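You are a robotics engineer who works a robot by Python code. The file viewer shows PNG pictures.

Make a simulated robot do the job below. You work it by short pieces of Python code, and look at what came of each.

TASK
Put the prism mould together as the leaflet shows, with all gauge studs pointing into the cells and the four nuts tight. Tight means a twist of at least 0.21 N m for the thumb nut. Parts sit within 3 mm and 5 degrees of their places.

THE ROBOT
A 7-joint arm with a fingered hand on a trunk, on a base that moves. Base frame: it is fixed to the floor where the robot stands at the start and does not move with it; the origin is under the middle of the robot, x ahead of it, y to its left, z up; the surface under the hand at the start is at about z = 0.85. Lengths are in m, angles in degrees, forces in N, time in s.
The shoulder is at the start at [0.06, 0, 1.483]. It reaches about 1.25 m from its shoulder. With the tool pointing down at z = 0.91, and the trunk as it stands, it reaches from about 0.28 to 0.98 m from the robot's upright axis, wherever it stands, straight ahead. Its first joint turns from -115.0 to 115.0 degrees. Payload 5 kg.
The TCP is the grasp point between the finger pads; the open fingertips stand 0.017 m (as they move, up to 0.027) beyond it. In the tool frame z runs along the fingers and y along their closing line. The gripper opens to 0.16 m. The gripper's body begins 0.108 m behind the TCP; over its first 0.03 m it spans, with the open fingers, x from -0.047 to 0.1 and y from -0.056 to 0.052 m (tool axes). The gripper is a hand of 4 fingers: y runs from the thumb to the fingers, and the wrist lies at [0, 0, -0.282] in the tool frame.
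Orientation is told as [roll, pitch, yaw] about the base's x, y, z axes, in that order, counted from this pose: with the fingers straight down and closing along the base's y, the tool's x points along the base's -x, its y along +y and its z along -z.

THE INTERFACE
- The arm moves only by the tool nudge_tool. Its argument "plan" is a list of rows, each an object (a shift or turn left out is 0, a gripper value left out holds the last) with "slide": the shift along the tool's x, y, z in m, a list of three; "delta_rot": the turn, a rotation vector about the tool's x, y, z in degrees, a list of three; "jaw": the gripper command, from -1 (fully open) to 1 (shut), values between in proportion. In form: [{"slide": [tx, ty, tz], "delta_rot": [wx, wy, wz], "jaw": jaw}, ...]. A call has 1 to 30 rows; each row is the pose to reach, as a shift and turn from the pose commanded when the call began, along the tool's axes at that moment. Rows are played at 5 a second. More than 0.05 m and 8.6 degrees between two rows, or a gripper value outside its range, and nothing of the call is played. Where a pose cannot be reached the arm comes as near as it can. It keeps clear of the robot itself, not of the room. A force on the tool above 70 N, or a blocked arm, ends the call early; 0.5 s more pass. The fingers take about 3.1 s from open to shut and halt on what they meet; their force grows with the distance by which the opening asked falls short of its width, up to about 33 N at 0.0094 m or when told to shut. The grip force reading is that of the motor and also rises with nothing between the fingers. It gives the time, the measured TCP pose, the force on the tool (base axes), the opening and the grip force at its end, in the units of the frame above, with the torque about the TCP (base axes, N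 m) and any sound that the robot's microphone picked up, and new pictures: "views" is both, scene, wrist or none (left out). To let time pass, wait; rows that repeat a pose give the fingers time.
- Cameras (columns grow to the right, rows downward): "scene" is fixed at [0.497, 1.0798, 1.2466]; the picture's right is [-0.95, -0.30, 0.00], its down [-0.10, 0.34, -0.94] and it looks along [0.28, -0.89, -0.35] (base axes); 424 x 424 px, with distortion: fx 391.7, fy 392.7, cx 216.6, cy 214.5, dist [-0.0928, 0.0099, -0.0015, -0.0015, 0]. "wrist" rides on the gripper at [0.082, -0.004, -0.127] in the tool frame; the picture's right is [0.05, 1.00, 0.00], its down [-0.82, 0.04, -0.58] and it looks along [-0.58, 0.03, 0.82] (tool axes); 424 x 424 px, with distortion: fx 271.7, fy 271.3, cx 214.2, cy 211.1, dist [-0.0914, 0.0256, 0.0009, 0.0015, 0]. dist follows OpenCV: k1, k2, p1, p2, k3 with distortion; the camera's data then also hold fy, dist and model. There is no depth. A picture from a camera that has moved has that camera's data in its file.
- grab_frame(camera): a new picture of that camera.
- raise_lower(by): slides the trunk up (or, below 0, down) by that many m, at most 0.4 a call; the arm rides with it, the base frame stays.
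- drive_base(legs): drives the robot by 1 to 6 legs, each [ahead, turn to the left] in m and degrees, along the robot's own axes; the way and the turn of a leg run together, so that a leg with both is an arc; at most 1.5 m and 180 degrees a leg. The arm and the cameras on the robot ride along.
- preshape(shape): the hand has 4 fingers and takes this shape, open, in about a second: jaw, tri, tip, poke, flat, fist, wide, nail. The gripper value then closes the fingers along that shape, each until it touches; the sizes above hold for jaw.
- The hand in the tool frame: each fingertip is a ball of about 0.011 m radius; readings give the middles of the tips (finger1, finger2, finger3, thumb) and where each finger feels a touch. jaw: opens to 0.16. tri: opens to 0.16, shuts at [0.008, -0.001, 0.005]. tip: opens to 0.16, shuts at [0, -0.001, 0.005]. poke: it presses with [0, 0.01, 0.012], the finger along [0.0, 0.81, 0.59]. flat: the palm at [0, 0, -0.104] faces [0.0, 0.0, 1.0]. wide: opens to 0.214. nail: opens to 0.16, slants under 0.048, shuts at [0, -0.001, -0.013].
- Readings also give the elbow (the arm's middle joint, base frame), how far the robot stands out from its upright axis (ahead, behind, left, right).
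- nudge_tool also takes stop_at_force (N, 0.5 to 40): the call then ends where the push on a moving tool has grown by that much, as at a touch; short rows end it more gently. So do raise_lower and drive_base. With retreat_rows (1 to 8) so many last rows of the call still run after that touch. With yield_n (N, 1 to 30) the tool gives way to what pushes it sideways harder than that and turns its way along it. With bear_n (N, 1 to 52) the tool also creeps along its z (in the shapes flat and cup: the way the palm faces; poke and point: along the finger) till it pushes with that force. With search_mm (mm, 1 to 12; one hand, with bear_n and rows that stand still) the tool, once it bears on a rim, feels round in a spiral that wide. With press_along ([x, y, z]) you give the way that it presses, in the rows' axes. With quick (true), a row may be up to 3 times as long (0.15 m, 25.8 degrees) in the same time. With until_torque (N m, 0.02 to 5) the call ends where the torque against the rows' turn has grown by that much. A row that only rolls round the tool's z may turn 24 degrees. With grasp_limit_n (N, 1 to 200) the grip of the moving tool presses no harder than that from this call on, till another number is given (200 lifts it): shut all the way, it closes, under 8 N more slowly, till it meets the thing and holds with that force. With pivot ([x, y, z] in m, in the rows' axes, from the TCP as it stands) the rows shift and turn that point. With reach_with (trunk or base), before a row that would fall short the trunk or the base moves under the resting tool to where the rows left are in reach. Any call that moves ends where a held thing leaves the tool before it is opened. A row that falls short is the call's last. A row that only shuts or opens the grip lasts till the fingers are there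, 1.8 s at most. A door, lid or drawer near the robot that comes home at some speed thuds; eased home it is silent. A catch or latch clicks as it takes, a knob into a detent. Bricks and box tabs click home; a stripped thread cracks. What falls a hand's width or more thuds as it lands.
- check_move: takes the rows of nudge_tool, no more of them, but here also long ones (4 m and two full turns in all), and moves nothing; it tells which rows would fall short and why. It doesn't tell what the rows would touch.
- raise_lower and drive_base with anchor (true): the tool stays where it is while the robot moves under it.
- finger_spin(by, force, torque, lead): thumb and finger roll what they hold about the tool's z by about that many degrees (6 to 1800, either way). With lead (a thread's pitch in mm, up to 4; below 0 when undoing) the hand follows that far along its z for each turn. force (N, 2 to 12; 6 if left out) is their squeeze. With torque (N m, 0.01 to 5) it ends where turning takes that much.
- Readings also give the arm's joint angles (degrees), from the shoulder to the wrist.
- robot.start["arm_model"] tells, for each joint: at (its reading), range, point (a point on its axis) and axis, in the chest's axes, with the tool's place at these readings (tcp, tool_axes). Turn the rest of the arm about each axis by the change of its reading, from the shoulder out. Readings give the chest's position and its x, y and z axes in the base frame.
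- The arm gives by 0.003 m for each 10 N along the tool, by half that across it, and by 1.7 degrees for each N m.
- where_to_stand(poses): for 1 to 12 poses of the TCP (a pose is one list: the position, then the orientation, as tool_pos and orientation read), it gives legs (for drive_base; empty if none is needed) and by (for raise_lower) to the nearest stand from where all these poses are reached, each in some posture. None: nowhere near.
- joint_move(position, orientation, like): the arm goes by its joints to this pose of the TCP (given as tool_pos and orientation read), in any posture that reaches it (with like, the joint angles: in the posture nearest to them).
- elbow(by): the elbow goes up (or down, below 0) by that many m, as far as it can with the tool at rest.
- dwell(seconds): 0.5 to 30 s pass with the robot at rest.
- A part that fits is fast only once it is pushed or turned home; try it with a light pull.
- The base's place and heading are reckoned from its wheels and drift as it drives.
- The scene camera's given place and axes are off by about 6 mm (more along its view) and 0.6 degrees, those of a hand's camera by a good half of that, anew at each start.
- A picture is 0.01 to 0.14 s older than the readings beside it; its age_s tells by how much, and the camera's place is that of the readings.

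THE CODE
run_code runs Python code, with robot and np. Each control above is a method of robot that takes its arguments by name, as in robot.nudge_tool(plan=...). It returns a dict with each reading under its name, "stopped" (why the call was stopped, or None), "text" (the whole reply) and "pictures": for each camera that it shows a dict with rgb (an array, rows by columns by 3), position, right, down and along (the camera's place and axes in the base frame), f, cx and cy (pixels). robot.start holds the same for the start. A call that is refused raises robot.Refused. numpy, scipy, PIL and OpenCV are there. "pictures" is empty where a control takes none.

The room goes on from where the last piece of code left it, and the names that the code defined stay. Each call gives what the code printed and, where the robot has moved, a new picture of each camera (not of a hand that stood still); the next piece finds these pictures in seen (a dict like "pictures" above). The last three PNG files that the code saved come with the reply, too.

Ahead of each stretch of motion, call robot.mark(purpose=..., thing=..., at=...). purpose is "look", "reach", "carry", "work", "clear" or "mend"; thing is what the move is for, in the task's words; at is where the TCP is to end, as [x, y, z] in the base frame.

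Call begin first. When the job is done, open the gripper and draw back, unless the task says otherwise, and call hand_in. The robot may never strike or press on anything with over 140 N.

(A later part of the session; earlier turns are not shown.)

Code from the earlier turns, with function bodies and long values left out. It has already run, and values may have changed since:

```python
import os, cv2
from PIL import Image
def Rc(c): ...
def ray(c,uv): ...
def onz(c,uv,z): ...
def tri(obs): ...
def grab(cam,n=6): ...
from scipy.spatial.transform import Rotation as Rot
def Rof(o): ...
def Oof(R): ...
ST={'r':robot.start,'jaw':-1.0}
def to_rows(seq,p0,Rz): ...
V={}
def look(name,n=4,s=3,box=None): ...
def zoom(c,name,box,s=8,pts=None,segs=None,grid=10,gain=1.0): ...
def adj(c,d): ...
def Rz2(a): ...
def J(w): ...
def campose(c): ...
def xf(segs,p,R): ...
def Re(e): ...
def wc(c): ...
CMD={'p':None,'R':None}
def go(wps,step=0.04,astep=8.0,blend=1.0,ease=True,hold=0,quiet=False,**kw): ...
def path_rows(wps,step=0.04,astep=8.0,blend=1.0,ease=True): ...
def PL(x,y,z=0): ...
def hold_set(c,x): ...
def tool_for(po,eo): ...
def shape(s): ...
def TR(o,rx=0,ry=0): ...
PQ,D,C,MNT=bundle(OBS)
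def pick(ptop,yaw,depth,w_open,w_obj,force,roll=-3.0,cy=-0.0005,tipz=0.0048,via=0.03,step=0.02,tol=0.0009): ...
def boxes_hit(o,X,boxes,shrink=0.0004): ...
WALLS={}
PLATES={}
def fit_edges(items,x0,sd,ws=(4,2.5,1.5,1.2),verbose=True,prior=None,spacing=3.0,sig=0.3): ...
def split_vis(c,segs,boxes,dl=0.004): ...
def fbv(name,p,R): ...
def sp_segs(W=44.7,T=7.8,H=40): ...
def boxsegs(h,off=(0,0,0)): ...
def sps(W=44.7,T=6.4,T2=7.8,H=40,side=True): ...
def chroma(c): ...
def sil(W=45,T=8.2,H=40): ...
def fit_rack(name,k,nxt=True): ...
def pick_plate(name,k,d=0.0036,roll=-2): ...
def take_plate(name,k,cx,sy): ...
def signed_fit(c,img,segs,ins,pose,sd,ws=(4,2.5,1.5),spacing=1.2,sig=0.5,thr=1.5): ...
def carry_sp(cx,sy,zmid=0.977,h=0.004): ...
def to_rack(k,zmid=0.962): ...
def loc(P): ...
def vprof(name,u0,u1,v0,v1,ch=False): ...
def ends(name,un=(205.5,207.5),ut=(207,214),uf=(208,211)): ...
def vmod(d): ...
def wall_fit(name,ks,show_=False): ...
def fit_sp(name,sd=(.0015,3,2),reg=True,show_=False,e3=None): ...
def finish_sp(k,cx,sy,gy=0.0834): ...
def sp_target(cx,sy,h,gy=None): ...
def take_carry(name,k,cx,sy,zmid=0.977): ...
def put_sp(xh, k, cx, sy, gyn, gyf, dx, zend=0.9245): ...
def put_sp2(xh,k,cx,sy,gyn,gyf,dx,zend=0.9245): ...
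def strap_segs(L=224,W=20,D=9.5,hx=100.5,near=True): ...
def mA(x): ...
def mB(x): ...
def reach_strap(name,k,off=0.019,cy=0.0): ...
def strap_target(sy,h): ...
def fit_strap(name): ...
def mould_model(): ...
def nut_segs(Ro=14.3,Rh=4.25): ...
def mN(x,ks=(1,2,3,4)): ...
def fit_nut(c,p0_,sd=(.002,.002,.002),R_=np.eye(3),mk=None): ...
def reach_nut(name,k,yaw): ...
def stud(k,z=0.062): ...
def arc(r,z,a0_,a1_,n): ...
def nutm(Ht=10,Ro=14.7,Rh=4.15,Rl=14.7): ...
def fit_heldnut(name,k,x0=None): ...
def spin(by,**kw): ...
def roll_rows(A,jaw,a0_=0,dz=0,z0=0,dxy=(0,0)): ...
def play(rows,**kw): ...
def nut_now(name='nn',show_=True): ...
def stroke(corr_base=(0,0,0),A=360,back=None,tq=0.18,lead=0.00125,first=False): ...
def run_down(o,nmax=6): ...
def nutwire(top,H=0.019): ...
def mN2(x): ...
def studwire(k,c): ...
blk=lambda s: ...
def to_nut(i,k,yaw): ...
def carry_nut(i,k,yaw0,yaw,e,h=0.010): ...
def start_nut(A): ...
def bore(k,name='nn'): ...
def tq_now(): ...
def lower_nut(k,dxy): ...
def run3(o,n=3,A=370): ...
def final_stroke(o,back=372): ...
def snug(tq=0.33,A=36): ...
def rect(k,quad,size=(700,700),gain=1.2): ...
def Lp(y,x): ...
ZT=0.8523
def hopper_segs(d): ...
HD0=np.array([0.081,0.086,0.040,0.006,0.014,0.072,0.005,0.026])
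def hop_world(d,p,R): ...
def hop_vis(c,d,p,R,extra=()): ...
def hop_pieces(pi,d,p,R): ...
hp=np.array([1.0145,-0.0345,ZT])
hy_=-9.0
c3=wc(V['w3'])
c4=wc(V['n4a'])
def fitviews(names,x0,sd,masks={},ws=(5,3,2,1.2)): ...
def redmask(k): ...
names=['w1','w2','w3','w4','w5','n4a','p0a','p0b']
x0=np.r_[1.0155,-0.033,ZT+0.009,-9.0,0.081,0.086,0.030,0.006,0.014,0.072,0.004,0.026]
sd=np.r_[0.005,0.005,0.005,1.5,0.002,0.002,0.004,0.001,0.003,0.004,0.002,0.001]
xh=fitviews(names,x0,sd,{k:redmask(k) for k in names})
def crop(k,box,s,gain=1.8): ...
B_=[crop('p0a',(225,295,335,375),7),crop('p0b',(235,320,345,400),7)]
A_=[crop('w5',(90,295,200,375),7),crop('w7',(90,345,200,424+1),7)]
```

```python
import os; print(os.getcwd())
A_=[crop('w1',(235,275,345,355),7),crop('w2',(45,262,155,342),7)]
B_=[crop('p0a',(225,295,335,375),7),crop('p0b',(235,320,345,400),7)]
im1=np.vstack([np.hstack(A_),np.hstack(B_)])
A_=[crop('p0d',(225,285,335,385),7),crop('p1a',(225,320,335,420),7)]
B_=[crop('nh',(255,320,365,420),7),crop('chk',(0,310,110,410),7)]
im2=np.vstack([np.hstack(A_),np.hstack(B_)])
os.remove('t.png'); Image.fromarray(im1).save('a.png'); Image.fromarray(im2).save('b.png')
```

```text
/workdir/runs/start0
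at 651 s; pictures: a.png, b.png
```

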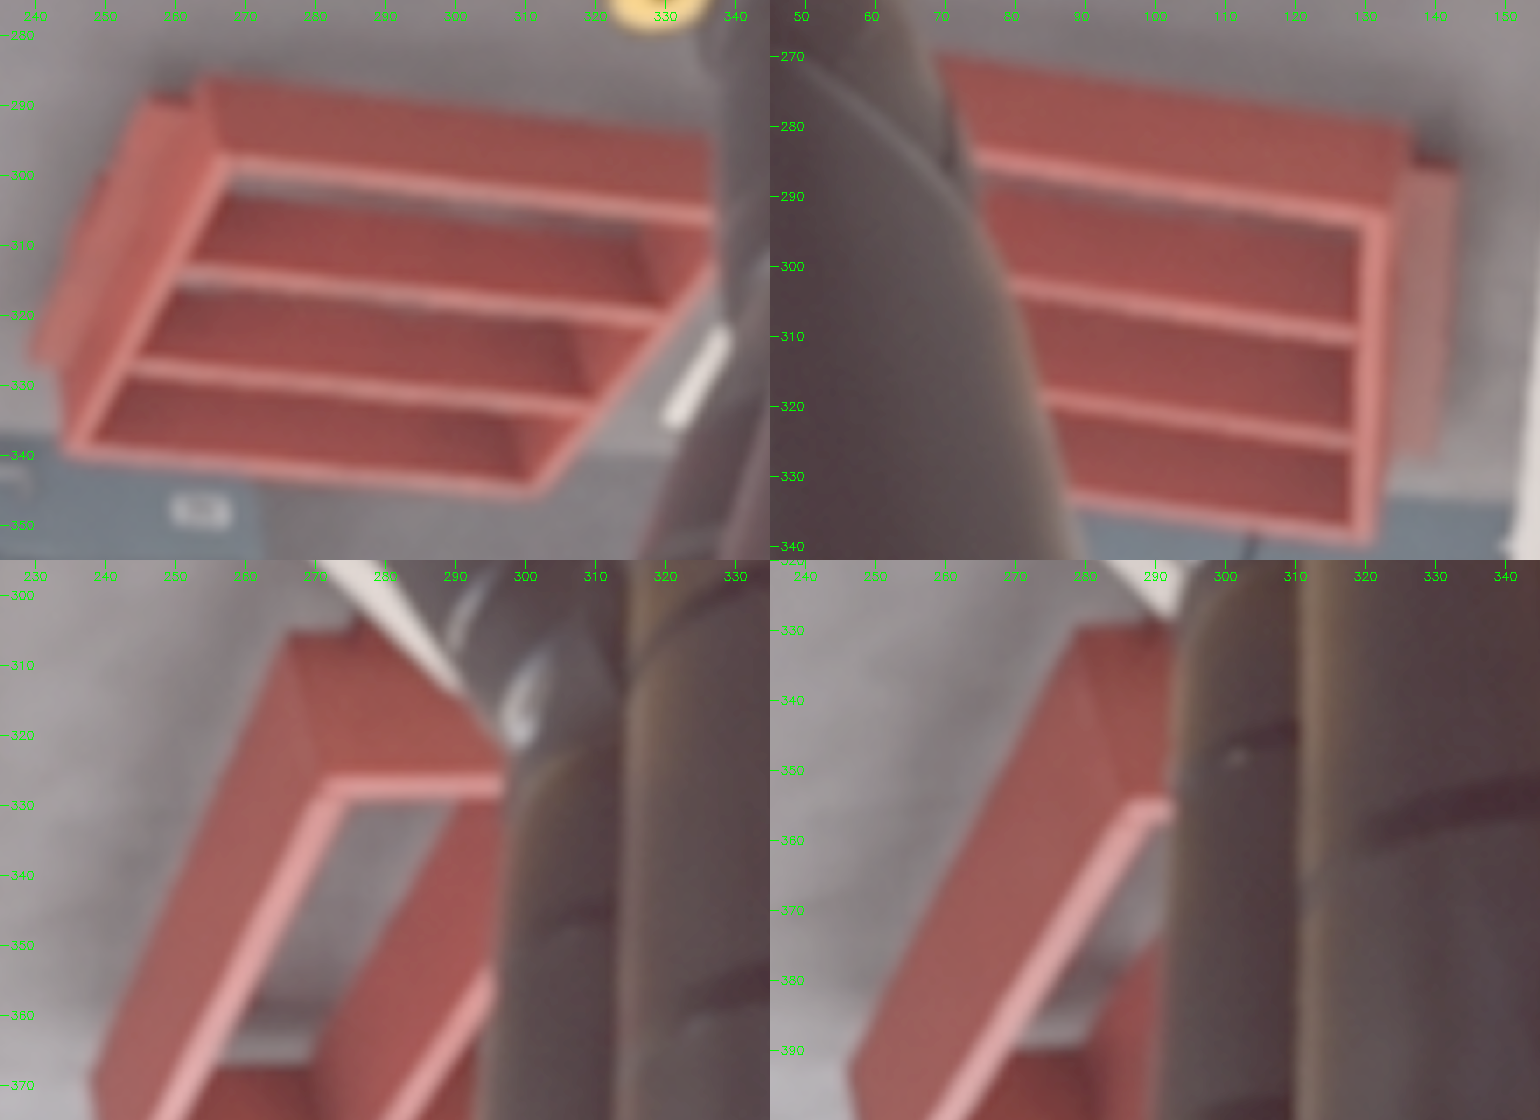

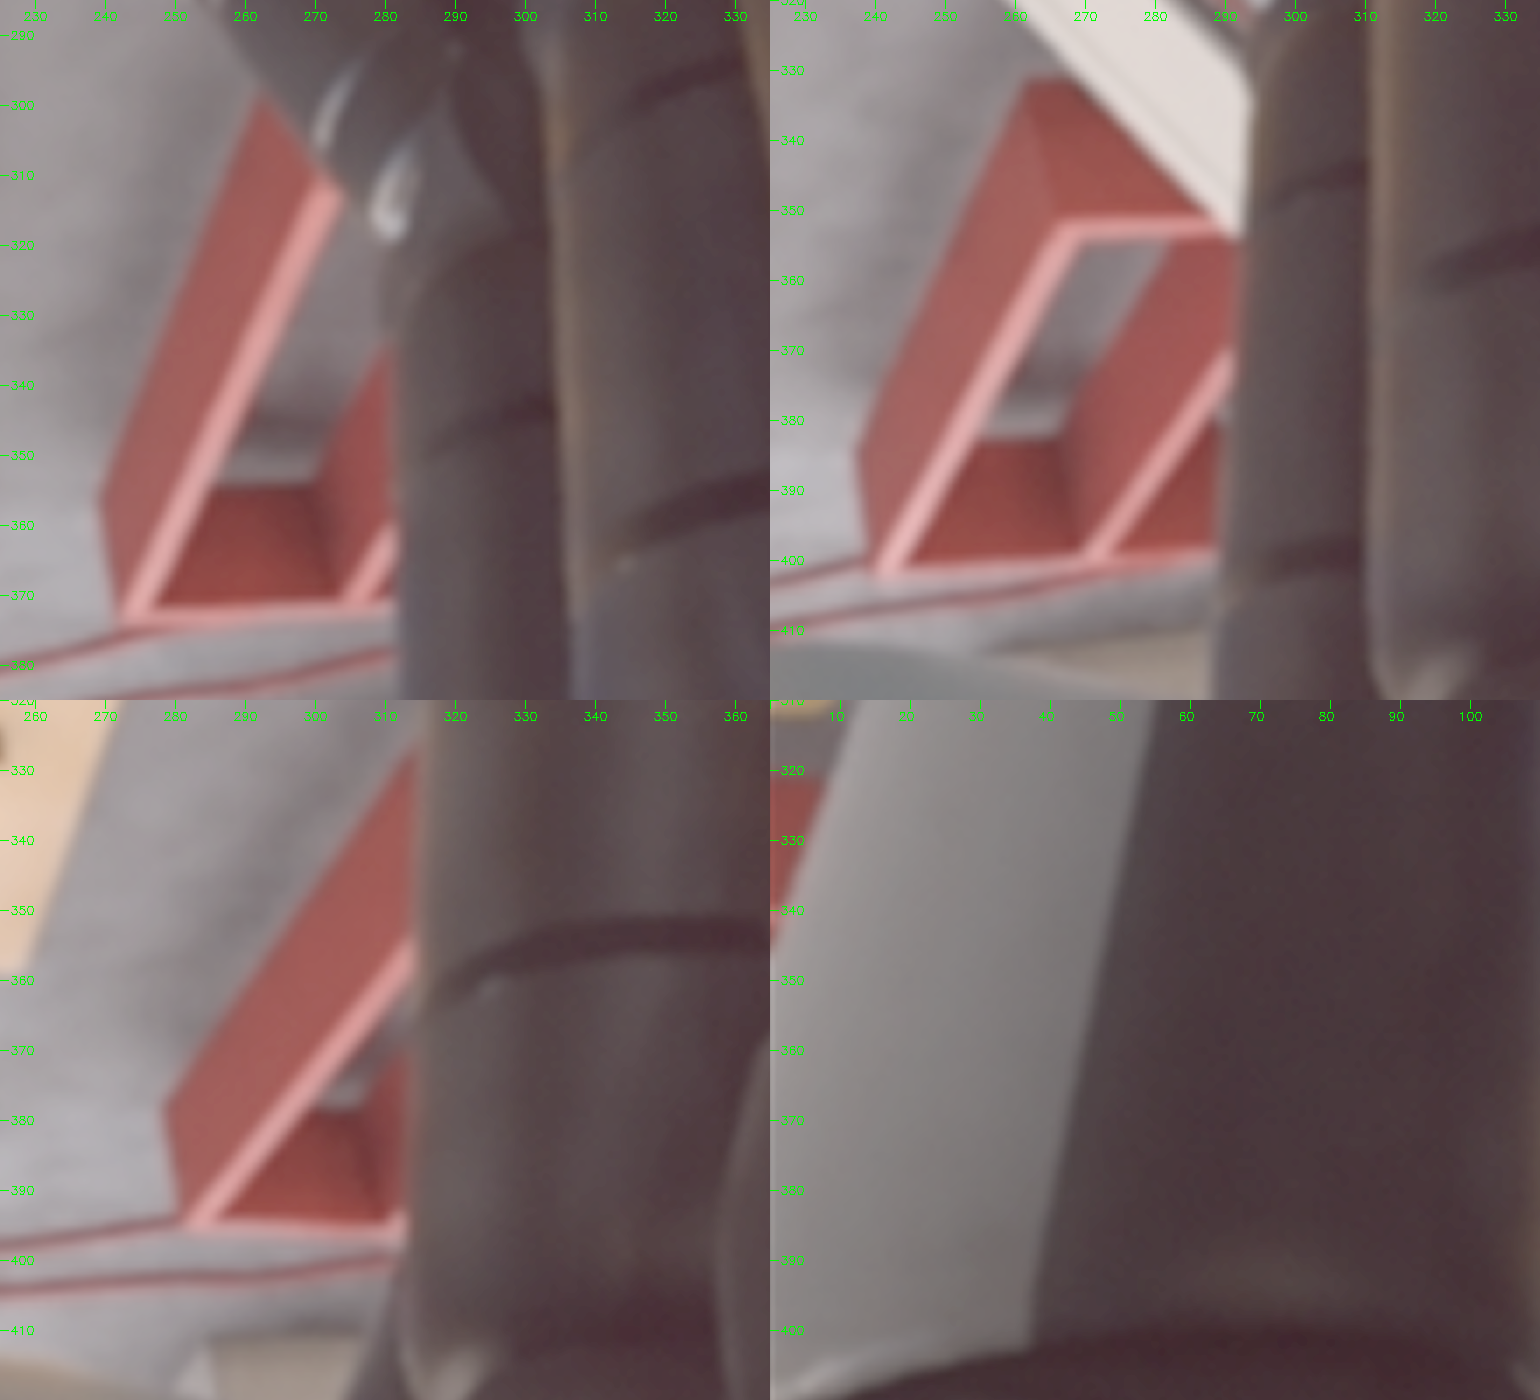

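```python
names=['w1','w2','w3','w5','w7','n4a','p0a','p1a']
x0=np.r_[1.0145,-0.0346,ZT+0.010,-9.4,0.081,0.086,0.030,0.006,0.014,0.070,0.004,0.026]
sd=np.r_[0.003,0.003,0.002,1.0,0.001,0.001,0.001,0.0005,0.002,0.002,0.001,0.0002]
mk={k:redmask(k) for k in names}
xh=fitviews(names,x0,sd,mk,ws=(2.5,1.5,1.2))
j=0; c=adj(wc(V['w1']),np.r_[xh[12+3*j:15+3*j],0,0,0]); Rh=Re([0,0,xh[3]])
pi=hop_vis(c,xh[4:12],xh[:3],Rh); 
zoom(c,'a.png',(232,280,282,345),18,gain=1.3,grid=5)
zoom(c,'b.png',(232,280,282,345),18,gain=1.3,grid=5,segs=hop_pieces(pi,xh[4:12],xh[:3],Rh))
for uv in ((248.5,300.5),(244.5,309)):
    print(uv,(Rh.T@(onz(c,uv,ZT)-xh[:3])*1000).round(1))
```

```text
fit [ 1.0147 -0.0345  0.8624 -9.4119  0.0812  0.0865  0.0291  0.0064  0.0136  0.0699  0.005   0.0257  0.0005 -0.0002  0.0008 -0.0005 -0.0009  0.0002
 -0.001   0.0002  0.0002 -0.0008 -0.0012  0.0002 -0.0002 -0.0002  0.0009  0.0018  0.0028 -0.0025 -0.0008 -0.0004  0.0002  0.0031 -0.0017 -0.0007] 
  sd [0.0007 0.0005 0.0006 0.0286 0.0002 0.0002 0.0001 0.0001 0.0001 0.0003 0.0002 0.0001 0.0007 0.0005 0.0008 0.0005 0.0005 0.0009 0.0005 0.0005 0.0006
 0.0005 0.0005 0.0008 0.0005 0.0006 0.0008 0.0006 0.0006 0.0008 0.0005 0.0006 0.0007 0.0005 0.0007 0.0008] n 3264 mad px 0.32
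(248.5, 300.5) [-14.3 -98.6 -10.1]
(244.5, 309) [ 17.7 -98.8 -10.1]
at 651 s; pictures: a.png, b.png
```

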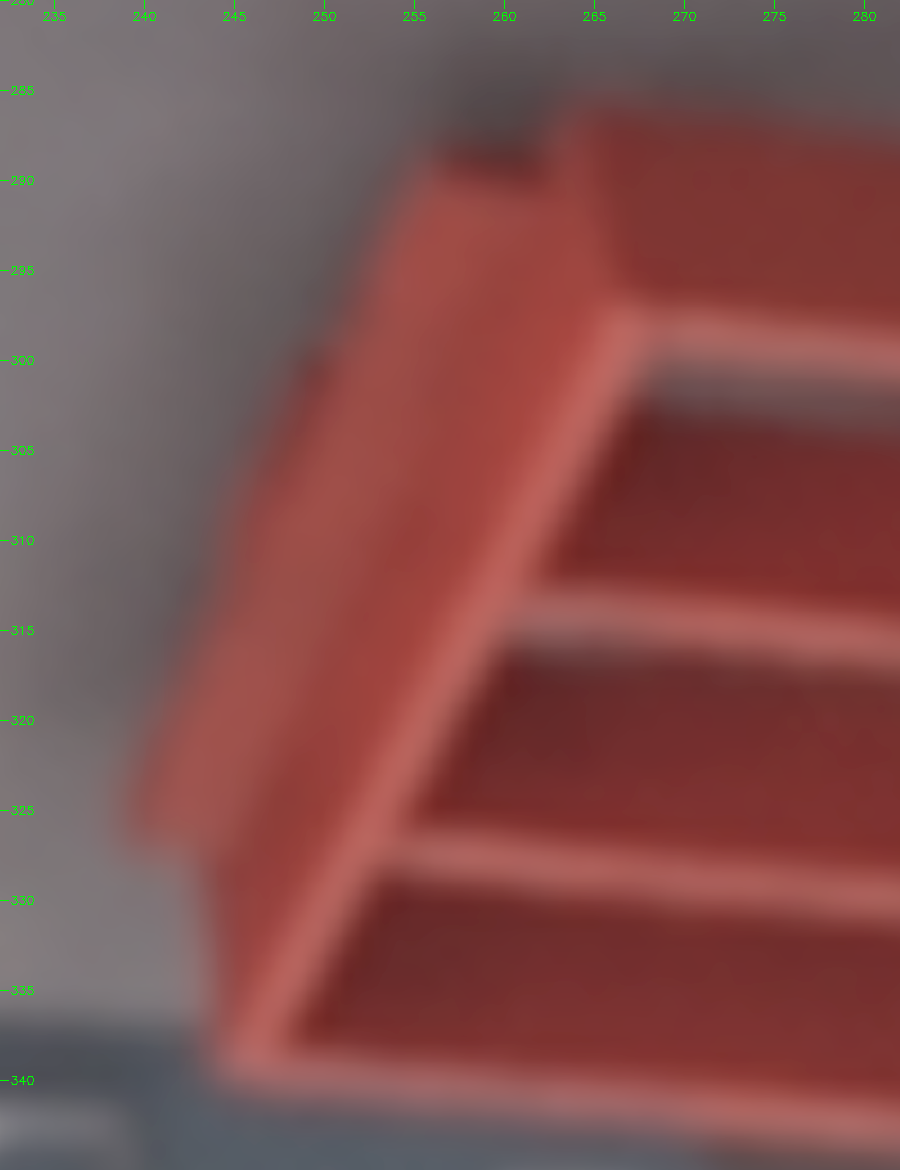

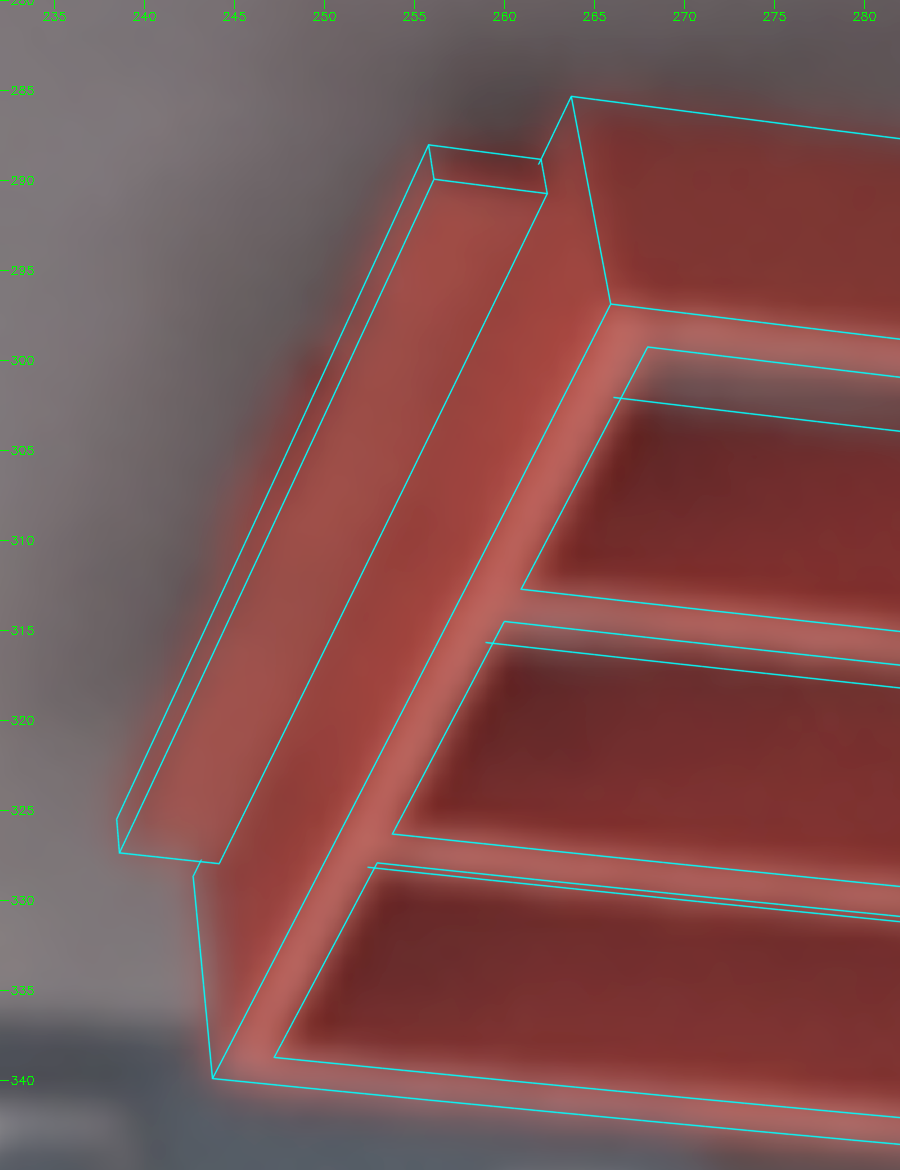

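```python
HD=np.array([0.081,0.086,0.030,0.006,0.014,0.070,0.005,0.026])
HP=np.array([1.0147,-0.0345,0.8623]); HY=-9.4
sc=dict(C['S']); sc['rgb']=grab('scene',12)['rgb']
zoom(V['S'],'a.png',(0,100,220,310),5,gain=1.2)
zoom(V['w2'],'b.png',(120,250,340,424),6,gain=1.2)
```

```text
at 651 s; pictures: a.png, b.png
```

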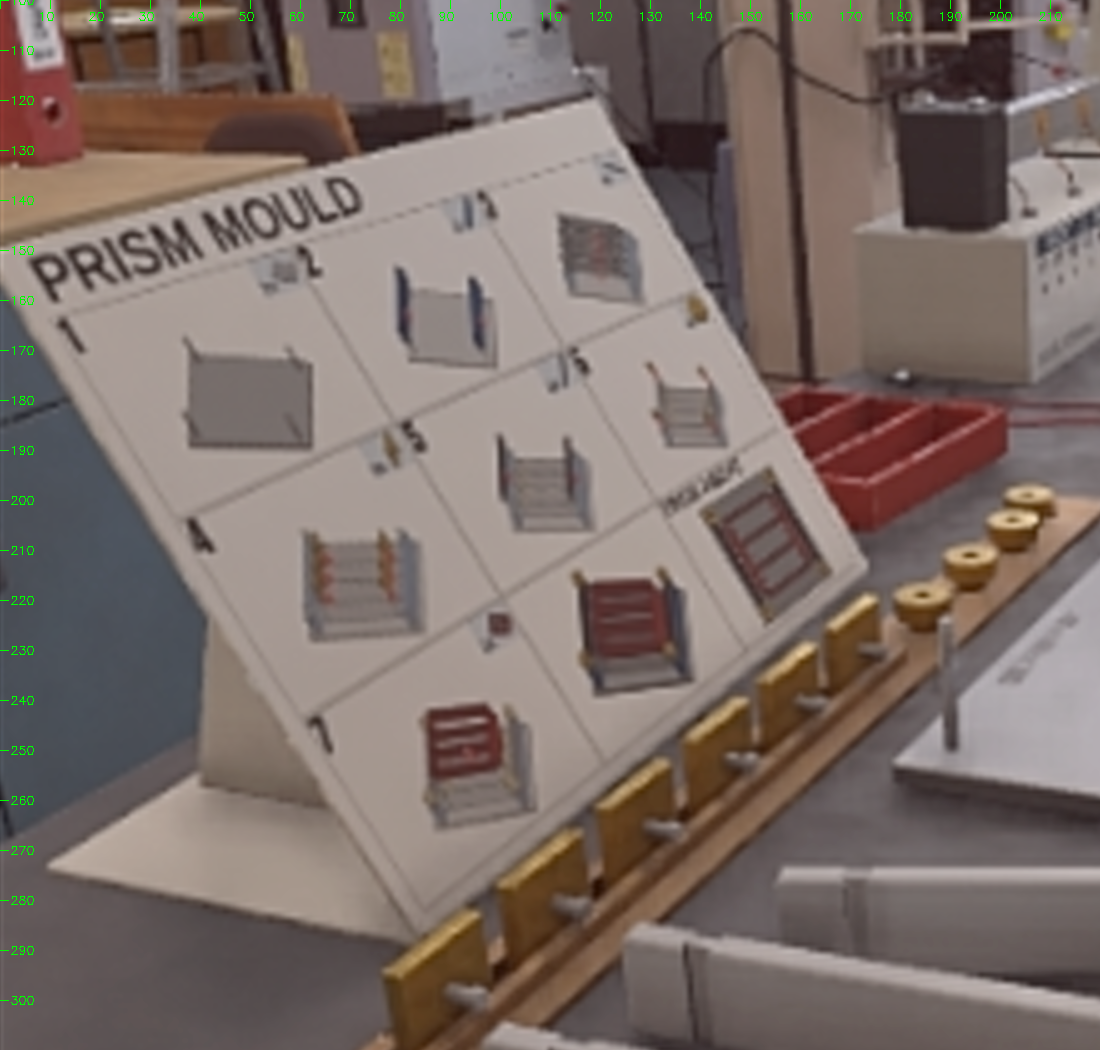

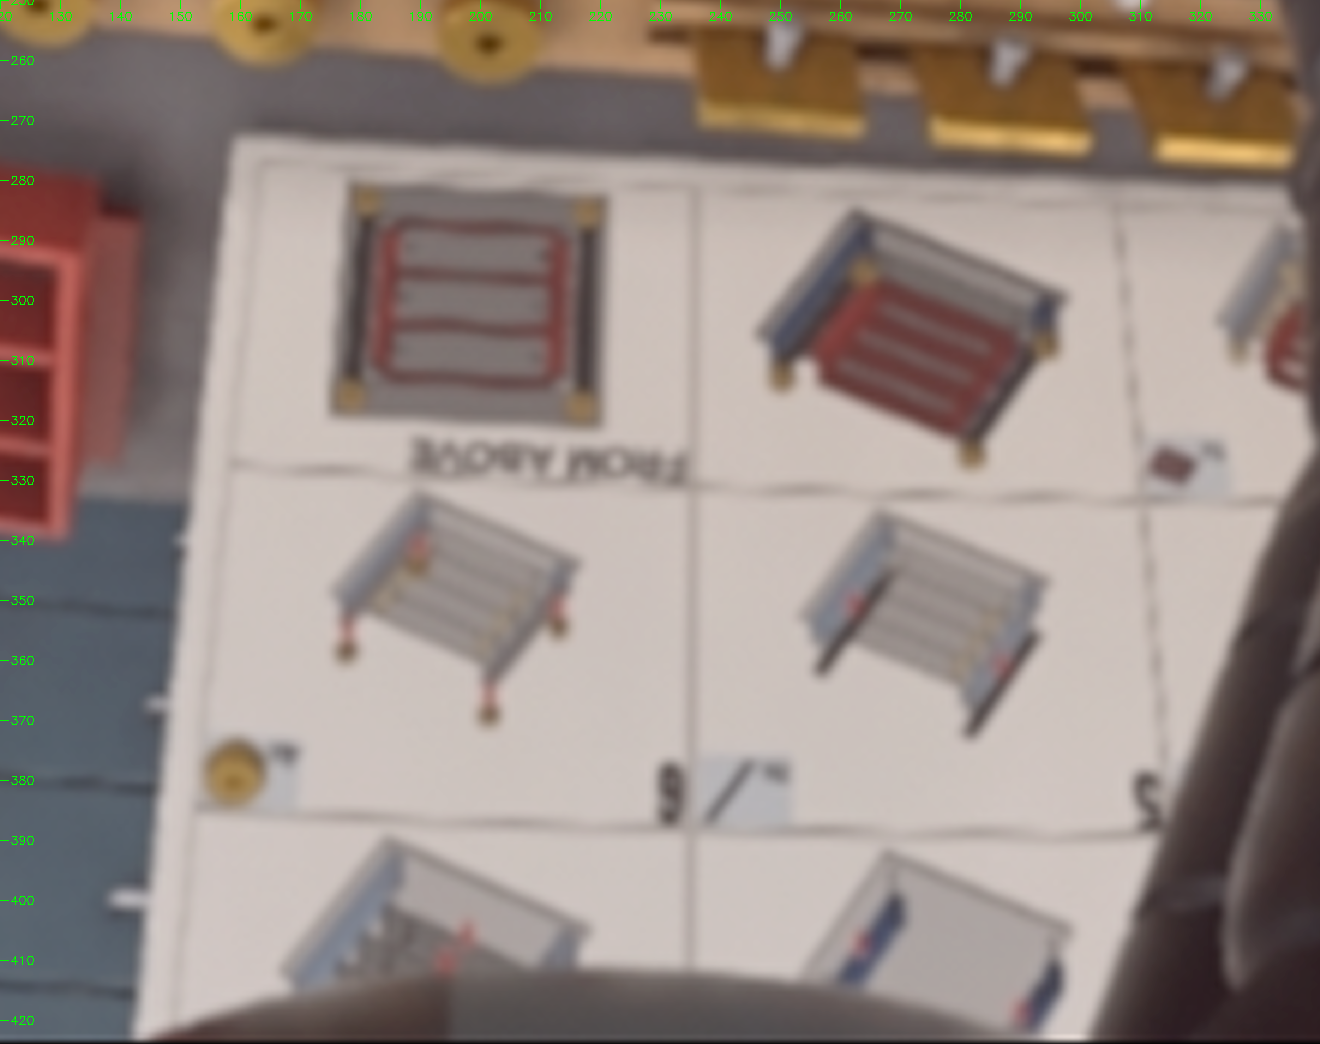

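```python
cS=C['S']; c2=wc(V['w2'])
P0,e=tri([(cS,(173.5,213.5)),(c2,(159,272.5))]); print(P0,e)
n_=np.cross(ray(c2,(159,272.5))[0],ray(c2,(142.5,422))[0]); d_=ray(cS,(118.5,119.5))[0]
P1=np.array(cS['position'])+d_*((np.array(c2['position'])-cS['position'])@n_)/(d_@n_); print('top corner',P1)
print('far bottom',onz(cS,(85,287),ZT+0.003))
Rg=TR([0,0,HY-90],0); Pg=HP+[0,0,0.030]
wps=[dict(d=[0,0,0.05]),dict(p=[0.82,0.12,1.0],o=Rof([0,0,-165])),dict(p=[0.90,-0.025,1.0],o=Rof([0,0,-125])),dict(p=Pg+[0,0,0.085],o=Rg)]
seq=path_rows(wps,0.1,20,1.0,True)
rows=to_rows(seq,CMD['p'],CMD['R']); print(len(rows)); print(robot.check_move(plan=rows)['text'])
```

```text
[0.9348 0.1063 0.8556] [array([0. , 0.1]), array([-0. ,  0.1])]
top corner [1.0869 0.1007 1.1172]
far bottom [0.9482 0.5242 0.8553]
9
every row is in reach
fingertips at the last pose, as now bent (base frame): [[1.111, -0.022, 0.972], [1.036, -0.039, 0.97], [1.102, -0.081, 0.972], [0.991, -0.032, 0.972]]
at 651 s; pictures: scene, wrist
```

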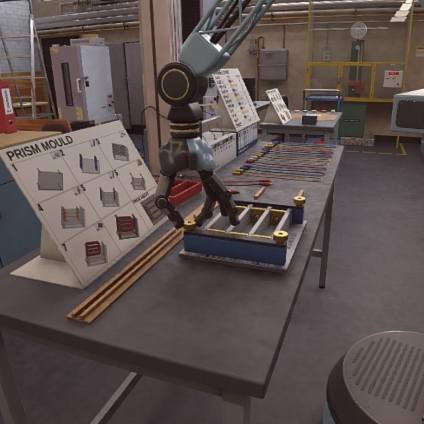

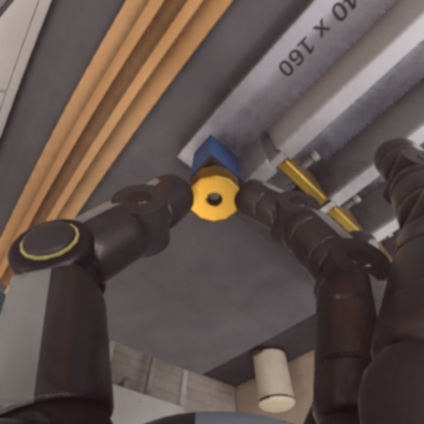

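```python
robot.mark(purpose='clear',thing='thumb nut 4',at=(CMD['p']+[0,-0.01,0.05]).tolist())
r=go([dict(jaw=J(0.04),n=2),dict(d=[0,0,0.025],jaw=J(0.05),step=0.02),dict(d=[0,-0.01,0.025],jaw=J(0.08),step=0.02)],quiet=False)
robot.mark(purpose='reach',thing='hopper',at=(Pg+[0,0,-0.007]).tolist())
shape('jaw')
r=go([dict(p=[0.815,0.13,1.0],o=Rof([0,0,-167]),jaw=J(0.10)),dict(p=[0.895,-0.02,1.0],o=Rof([0,0,-122]),jaw=J(0.076)),dict(p=Pg+[0,0,0.075],o=Rg,jaw=J(0.076))],step=0.04,astep=8.0,blend=2.5,hold=1)
print(r['fingertips'],r['joint angles'])
look('hA',s=2)
```

```text
clock:653.5 | stopped:None | tool_pos:[0.8013, 0.3231, 0.9848] | orientation:[-0.3, -0.1, 124.2] | wrist_force:[0.1, -0.3, -0.2] | moment:[0.02, -0.03, -0.03] | opening:0.06 | gripper_force:0.0
clock:654.5 | stopped:None | tool_pos:[0.801, 0.323, 0.9849] | orientation:[-0.3, 0.0, 124.2] | wrist_force:[1.2, 0.2, -0.7] | moment:[-0.01, 0.03, -0.02] | opening:0.1592 | gripper_force:0.1
[[0.0296, 0.0922, 0.0051], [-0.0002, 0.0905, 0.0065], [-0.0292, 0.0919, 0.0059], [0.0, -0.0899, 0.0059]]
clock:659.2 | stopped:None | tool_pos:[1.0129, -0.0362, 0.9657] | orientation:[-0.2, 0.1, -99.8] | wrist_force:[-0.4, -0.1, -0.1] | moment:[0.05, 0.03, -0.03] | opening:0.0758 | gripper_force:0.0
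[[0.0308, 0.0487, 0.0059], [0.001, 0.0482, 0.0062], [-0.0308, 0.0481, 0.0065], [-0.0006, -0.051, 0.0046]] [-21.8, 57.3, -1.2, 75.4, 1.4, 47.5, 9.4]
at 659 s; pictures: scene, wrist, hA.png
```

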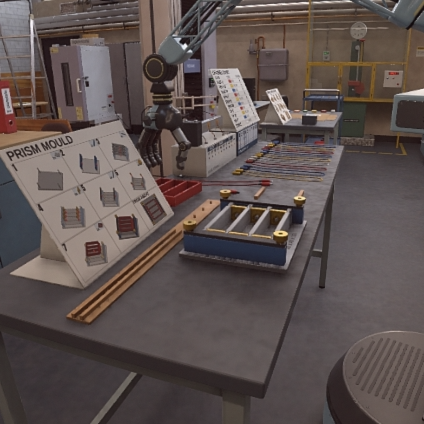

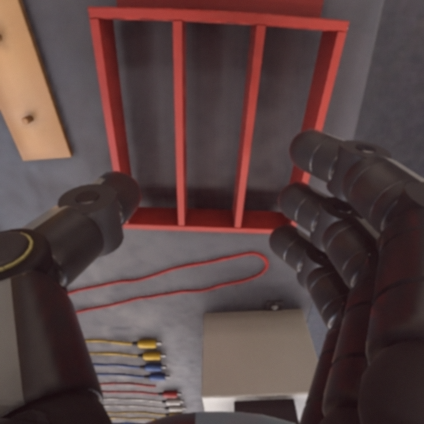

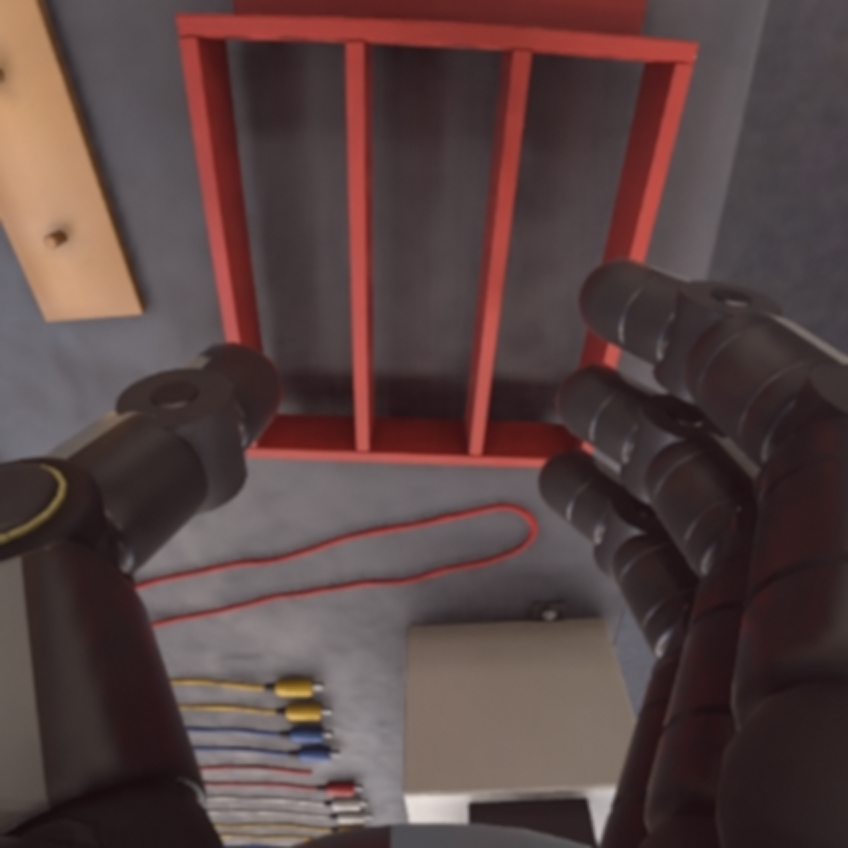

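```python
def fit_hop(name,p0,e0,sd=(0.003,0.003,0.002,0.7,0.7,1.5),c=None,extra=(),ws=(5,3,2,1.2),dims=False,show_=True):
    c=wc(V[name]) if c is None else c
    pi=hop_vis(c,HD,np.array(p0),Re(e0),extra); mk=redmask(name)
    # keep off the dark fingers
    mk=mk|fing(name)
    if dims:
        x=fit_edges([(lambda x:c,lambda x:hop_pieces(pi,x[6:],x[:3],Re(x[3:6])),mk)],np.r_[p0,e0,HD],np.r_[sd,.0005,.0005,.001,.0004,.001,.001,.001,.0001],ws=ws,spacing=2,sig=0.5); d=x[6:]
    else:
        x=fit_edges([(lambda x:c,lambda x:hop_pieces(pi,HD,x[:3],Re(x[3:6])),mk)],np.r_[p0,e0],sd,ws=ws,spacing=2,sig=0.5); d=HD
    if show_: zoom(c,'hop.png',(0,0,424,424),3,segs=hop_pieces(pi,d,x[:3],Re(x[3:6])),gain=1.2)
    return x
def fing(name):
    m=np.zeros((424,424),np.uint8)
    cv2.fillPoly(m,[np.array([(0,225),(55,190),(100,168),(142,170),(145,215),(120,260),(75,300),(115,424),(0,424)],np.int32)],1)
    cv2.fillPoly(m,[np.array([(424,170),(330,125),(288,128),(285,170),(272,190),(265,250),(305,320),(295,424),(424,424)],np.int32)],1)
    return m.astype(bool)
x=fit_hop('hA',HP,[0,0,HY],dims=True)
x=fit_hop('hA',HP,[0,0,HY])
pc,Rcm=campose(V['hA']); c=wc(V['hA'])
def ontool(uv,x0):
    o=Rcm.T@(c['position']-pc); d=Rcm.T@ray(c,uv)[0]; return (o+d*(x0-o[0])/d[0])*1000
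print('thumb IP',ontool((87,197),0.012).round(1),'finger1 DIP',ontool((366,149),0.042).round(1), 'f1 tip',ontool((311,152),0.03).round(1),'th tip',ontool((119,194),0).round(1))
```

```text
fit [ 1.0151 -0.0316  0.8646  0.2752  0.1489 -9.396   0.081   0.086   0.0287  0.0059  0.014   0.0698  0.0049  0.0261] 
  sd [0.     0.0002 0.0006 0.0691 0.0405 0.0144 0.0002 0.0002 0.0001 0.     0.001  0.0004 0.001  0.0001] n 1474 mad px 0.12
fit [ 1.0151 -0.0315  0.8636  0.2635  0.1769 -9.387 ] 
  sd [0.     0.     0.     0.0388 0.0465 0.0149] n 1475 mad px 0.2
thumb IP [ 12.  -57.9 -20.8] finger1 DIP [ 42.   62.7 -21.7] f1 tip [30.  49.3  1.9] th tip [  0.  -51.1   2.3]
at 659 s; pictures: hop.png
```

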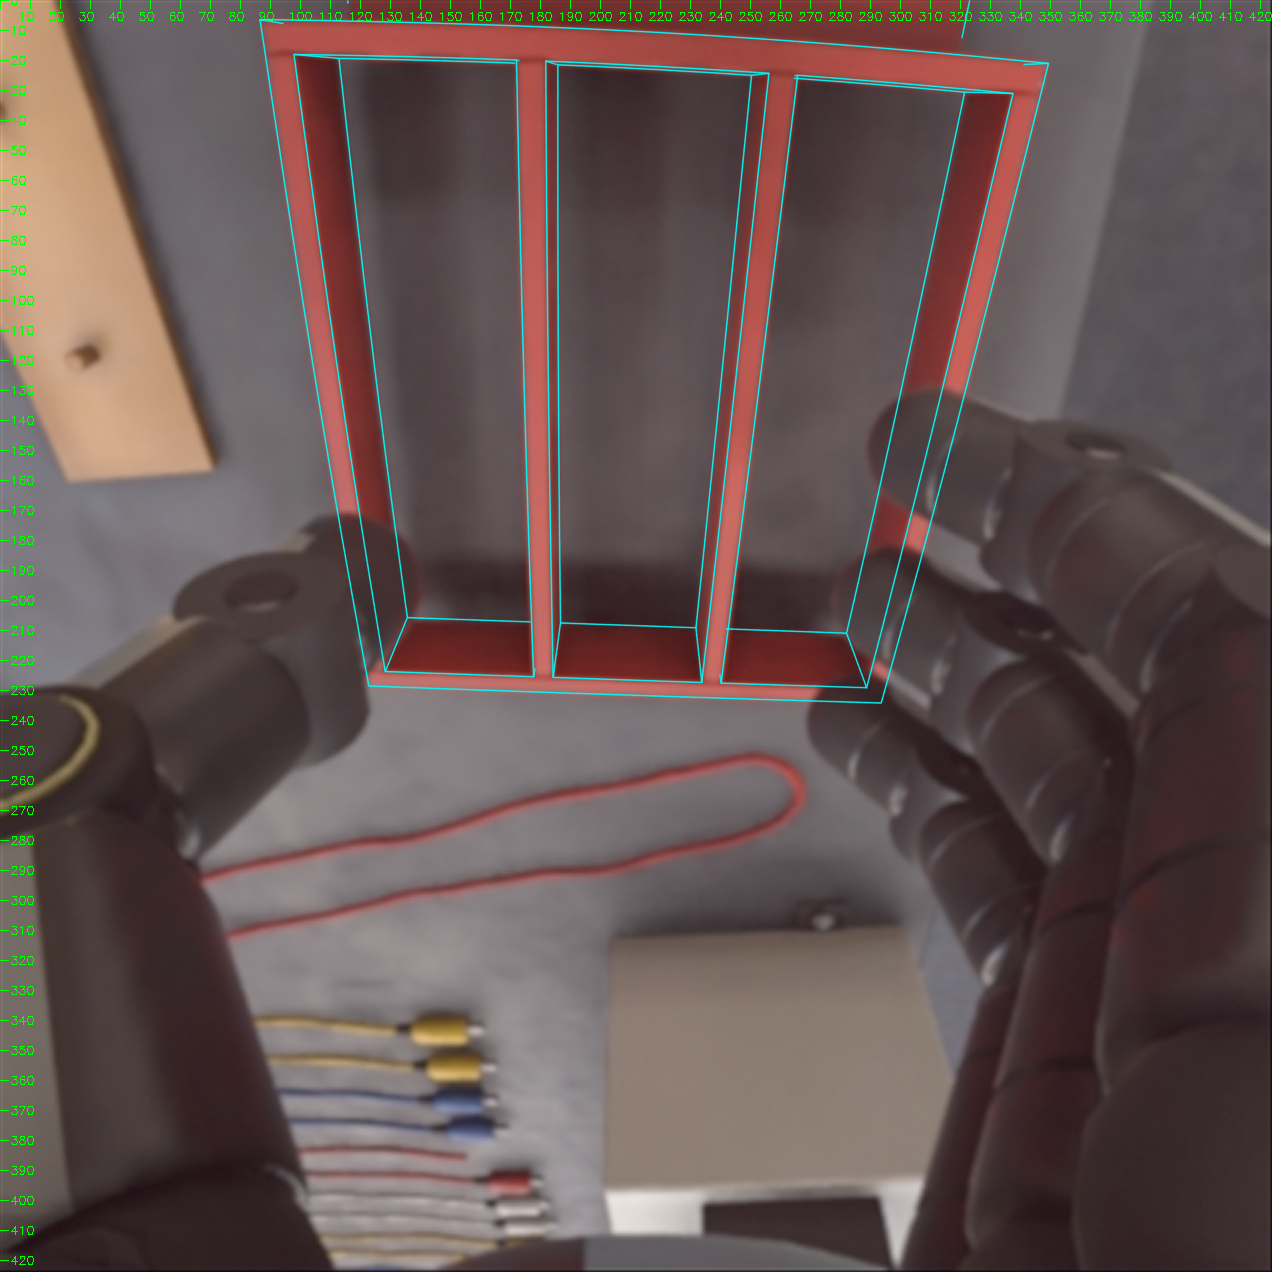

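```python
HD[2]=0.0295
HP=np.array([1.0151,-0.0315,0.8634]); HY=-9.39
robot.mark(purpose='reach',thing='hopper',at=[1.016,-0.0315,0.884])
r=pick(HP+[0,0,0.0295],HY-90,0.014,0.072,0.058,20,roll=-1.0,cy=-0.001,tipz=0.0054,via=0.035,step=0.02,tol=0.0015)
look('hB',s=2)
```

```text
grasp error (tool, mm) [-1.   0.2 -0.1] [  0.93  -0.13 -99.48] [0.3, -0.1, 1.1]
clock:662.2 | stopped:None | tool_pos:[1.0155, -0.0299, 0.8841] | orientation:[1.0, -0.1, -99.5] | wrist_force:[-0.7, -0.1, 0.0] | moment:[0.01, -0.03, 0.03] | opening:0.0539 | gripper_force:20.2
    mean force [-0.05, 0.09, 0.12]
    touch [[0.03, 0.0289, 0.006], [-0.0001, 0.0291, 0.0064], [-0.0305, 0.0291, 0.006], [-0.0002, -0.0294, 0.0038]]
after grip error [-1.   0.2 -0.4] [[0.0296, 0.0368, 0.0063], [-0.0003, 0.0374, 0.0064], [-0.0297, 0.0366, 0.0058], [-0.0001, -0.0391, 0.0036]]
at 662 s; pictures: scene, wrist, hB.png
```

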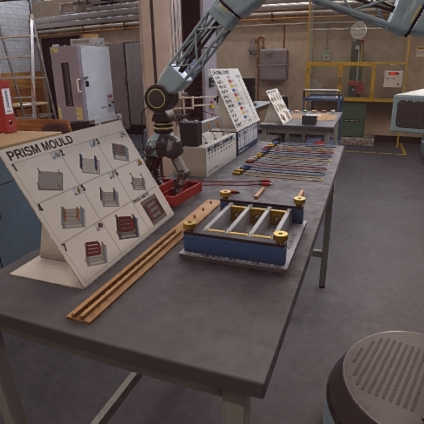

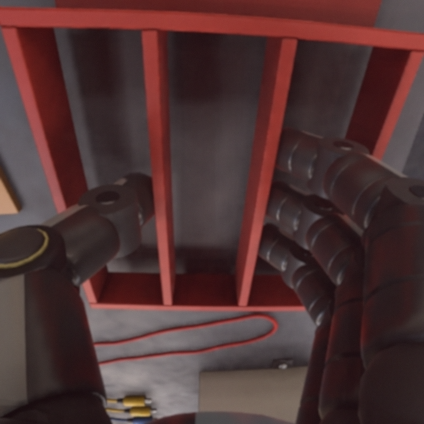

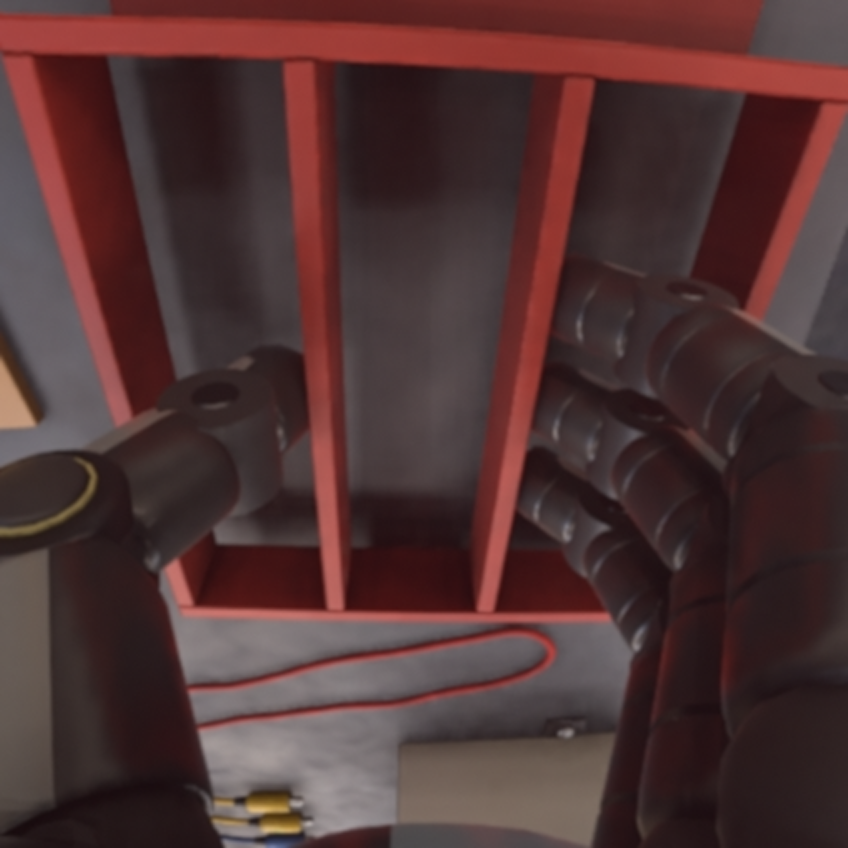

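```python
def fing(name):
    m=np.zeros((424,424),np.uint8)
    cv2.fillPoly(m,[np.array([(0,222),(45,212),(80,188),(130,168),(156,172),(158,210),(142,250),(85,285),(115,424),(0,424)],np.int32)],1)
    cv2.fillPoly(m,[np.array([(424,168),(365,137),(278,124),(268,180),(254,245),(305,315),(295,424),(424,424)],np.int32)],1)
    return m.astype(bool)
xB=fit_hop('hB',HP,[0,0,HY],show_=False); hold_set(wc(V['hB']),xB); print(ST['held'][0])
ZW=0.9061
pt,Rt=tool_for(PL(0,0,0.04+0.019),[0,0,PQ[3]]); print(pt,Oof(Rt))
robot.mark(purpose='carry',thing='hopper',at=(pt-[0,0,0.019]).tolist())
r=go(dict(d=[0,0,0.035],step=0.015))
t=r['touch']; okk=(not r['stopped']) and all(q is not None and abs(q[2]-0.005)<0.004 for q in t) and r['wrist_force'][2]>-12
print(okk,r['wrist_force'],r['moment'])
if okk:
    r=go([dict(p=[0.985,-0.035,0.985]),dict(p=[0.84,-0.01,1.0]),dict(p=[pt[0]+0.01,pt[1]-0.02,0.995],o=Rt),dict(p=pt+[0,0,0.02],step=0.02),dict(p=pt,step=0.012)],step=0.035,blend=2.5,hold=2)
    look('hC',s=2)
```

```text
fit [ 1.0157 -0.0319  0.8644  0.1253  0.3415 -9.4377] 
  sd [0.     0.     0.     0.0159 0.0215 0.0079] n 1963 mad px 0.22
[ 0.0002 -0.0031  0.0177]
[0.6938 0.2217 0.9428] [  1.6439   0.3639 -93.6573]
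clock:663.5 | stopped:None | tool_pos:[1.0154, -0.0302, 0.9204] | orientation:[1.0, 0.0, -99.5] | wrist_force:[-0.5, -0.8, -2.8] | moment:[0.02, 0.02, 0.02] | opening:0.0534 | gripper_force:20.0
    touch [[0.03, 0.0294, 0.0058], [0.0002, 0.0298, 0.0055], [-0.0293, 0.0285, 0.0064], [-0.0002, -0.0289, 0.0042]]
True [-0.5, -0.8, -2.8] [0.02, 0.02, 0.02]
clock:667.9 | stopped:None | tool_pos:[0.6928, 0.2224, 0.9447] | orientation:[1.1, 0.5, -93.9] | wrist_force:[-0.2, -0.1, -2.2] | moment:[-0.01, -0.01, 0.01] | opening:0.0533 | gripper_force:20.3
    mean force [-0.62, -0.05, -2.73]
    touch [[0.0303, 0.0293, 0.0062], [-0.0007, 0.0295, 0.0063], [-0.0304, 0.0291, 0.0057], [-0.0007, -0.0294, 0.0037]]
at 668 s; pictures: scene, wrist, hC.png
```

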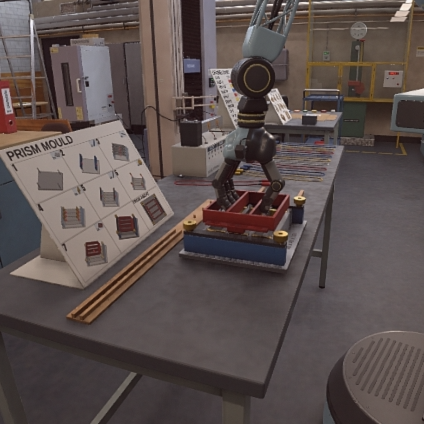

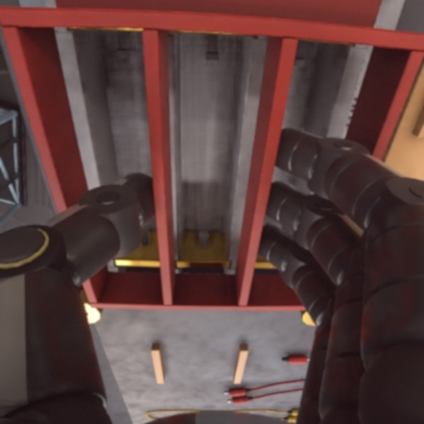

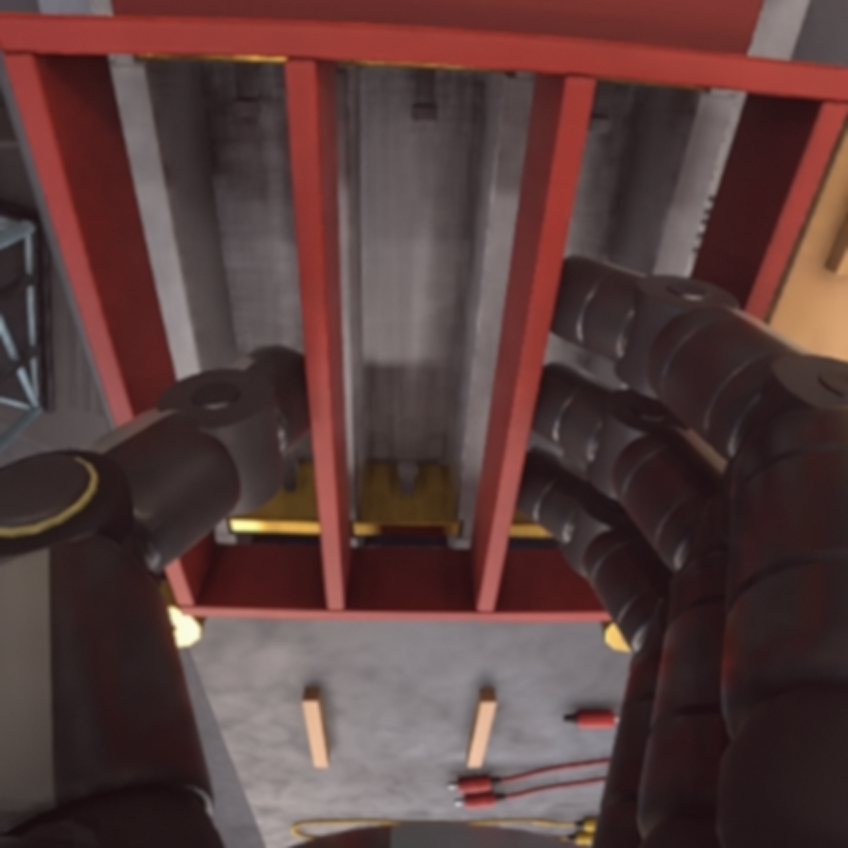

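```python
def hop_reg(name,show_=True):
    pc,Rcm=campose(V[name]); po=pc+Rcm@ST['held'][0]; eo=Rot.from_matrix(Rcm@ST['held'][1]).as_euler('xyz',degrees=True)
    x=fit_hop(name,po,eo,show_=False)
    Bh=[(c_,R_,h_+0.0012) for c_,R_,h_ in hop_world(HD,x[:3],Re(x[3:]))[1]]
    S,Bx=mould_model()
    for k,(ctr,Rw) in PLATES.items():
        for sx in (-1,1): S.append(xf(np.array([[[sx*0.004,-0.018,0.0001],[sx*0.004,0.018,0.0001]]]),ctr,Rw)[0])
    c0=wc(V[name]); segs=split_vis(c0,S,Bx+Bh); mk=fing(name)
    d=fit_edges([((lambda x:adj(c0,x)),(lambda x:segs),mk)],np.zeros(6),[0.0012]*3+[0.002]*3,ws=(4,2.5,1.5,1.2),verbose=True,spacing=2,sig=0.8)
    c1=adj(c0,d); V[name]['reg']=c1
    print('shift',(Rz2(-PQ[3])@(c1['position']-c0['position'])*1000).round(2))
    Rd=Rc(c1).T@Rc(c0); p1=c1['position']+Rd@(x[:3]-c0['position']); e1=Rot.from_matrix(Rd@Re(x[3:])).as_euler('xyz',degrees=True)
    print('hopper local',loc(p1),'angles',(e1-[0,0,PQ[3]]).round(2))
    if show_: zoom(c1,'reg.png',(0,0,424,340),4,segs=segs,gain=1.3)
    return np.r_[p1,e1]
xC=hop_reg('hC')
zoom(V['hC'],'a.png',(100,215,300,315),8,gain=1.9)
print({k:loc(v[0]) for k,v in PLATES.items()}); print({k:loc(v[0]) for k,v in WALLS.items()})
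```

```text
fit [ 0.693   0.2227  0.9239  0.8329  0.2063 -3.9462] 
  sd [0.     0.     0.     0.017  0.0228 0.0088] n 1921 mad px 0.34
fit [ 0.     -0.001   0.0025 -0.0009  0.0009 -0.    ] 
  sd [0.0002 0.0002 0.0001 0.0012 0.0013 0.0008] n 481 mad px 0.41
shift [ 0.13 -0.56 -2.62]
hopper local [ 1.9 -0.  55.3] angles [ 0.78  0.16 -0.17]
{0: array([52. , 83.4, 40. ]), 1: array([ 0. , 83.4, 40. ]), 2: array([-52. ,  84.1,  40. ]), 3: array([ 52. , -84.7,  40. ]), 4: array([  0. , -84.4,  40. ]), 5: array([-52. , -83.9,  40. ])}
{0: array([-78. ,   0.5,  40. ]), 1: array([-26. ,   0.2,  40. ]), 2: array([26., -0., 40.]), 3: array([77.8, -0.2, 40. ])}
at 668 s; pictures: reg.png, a.png
```

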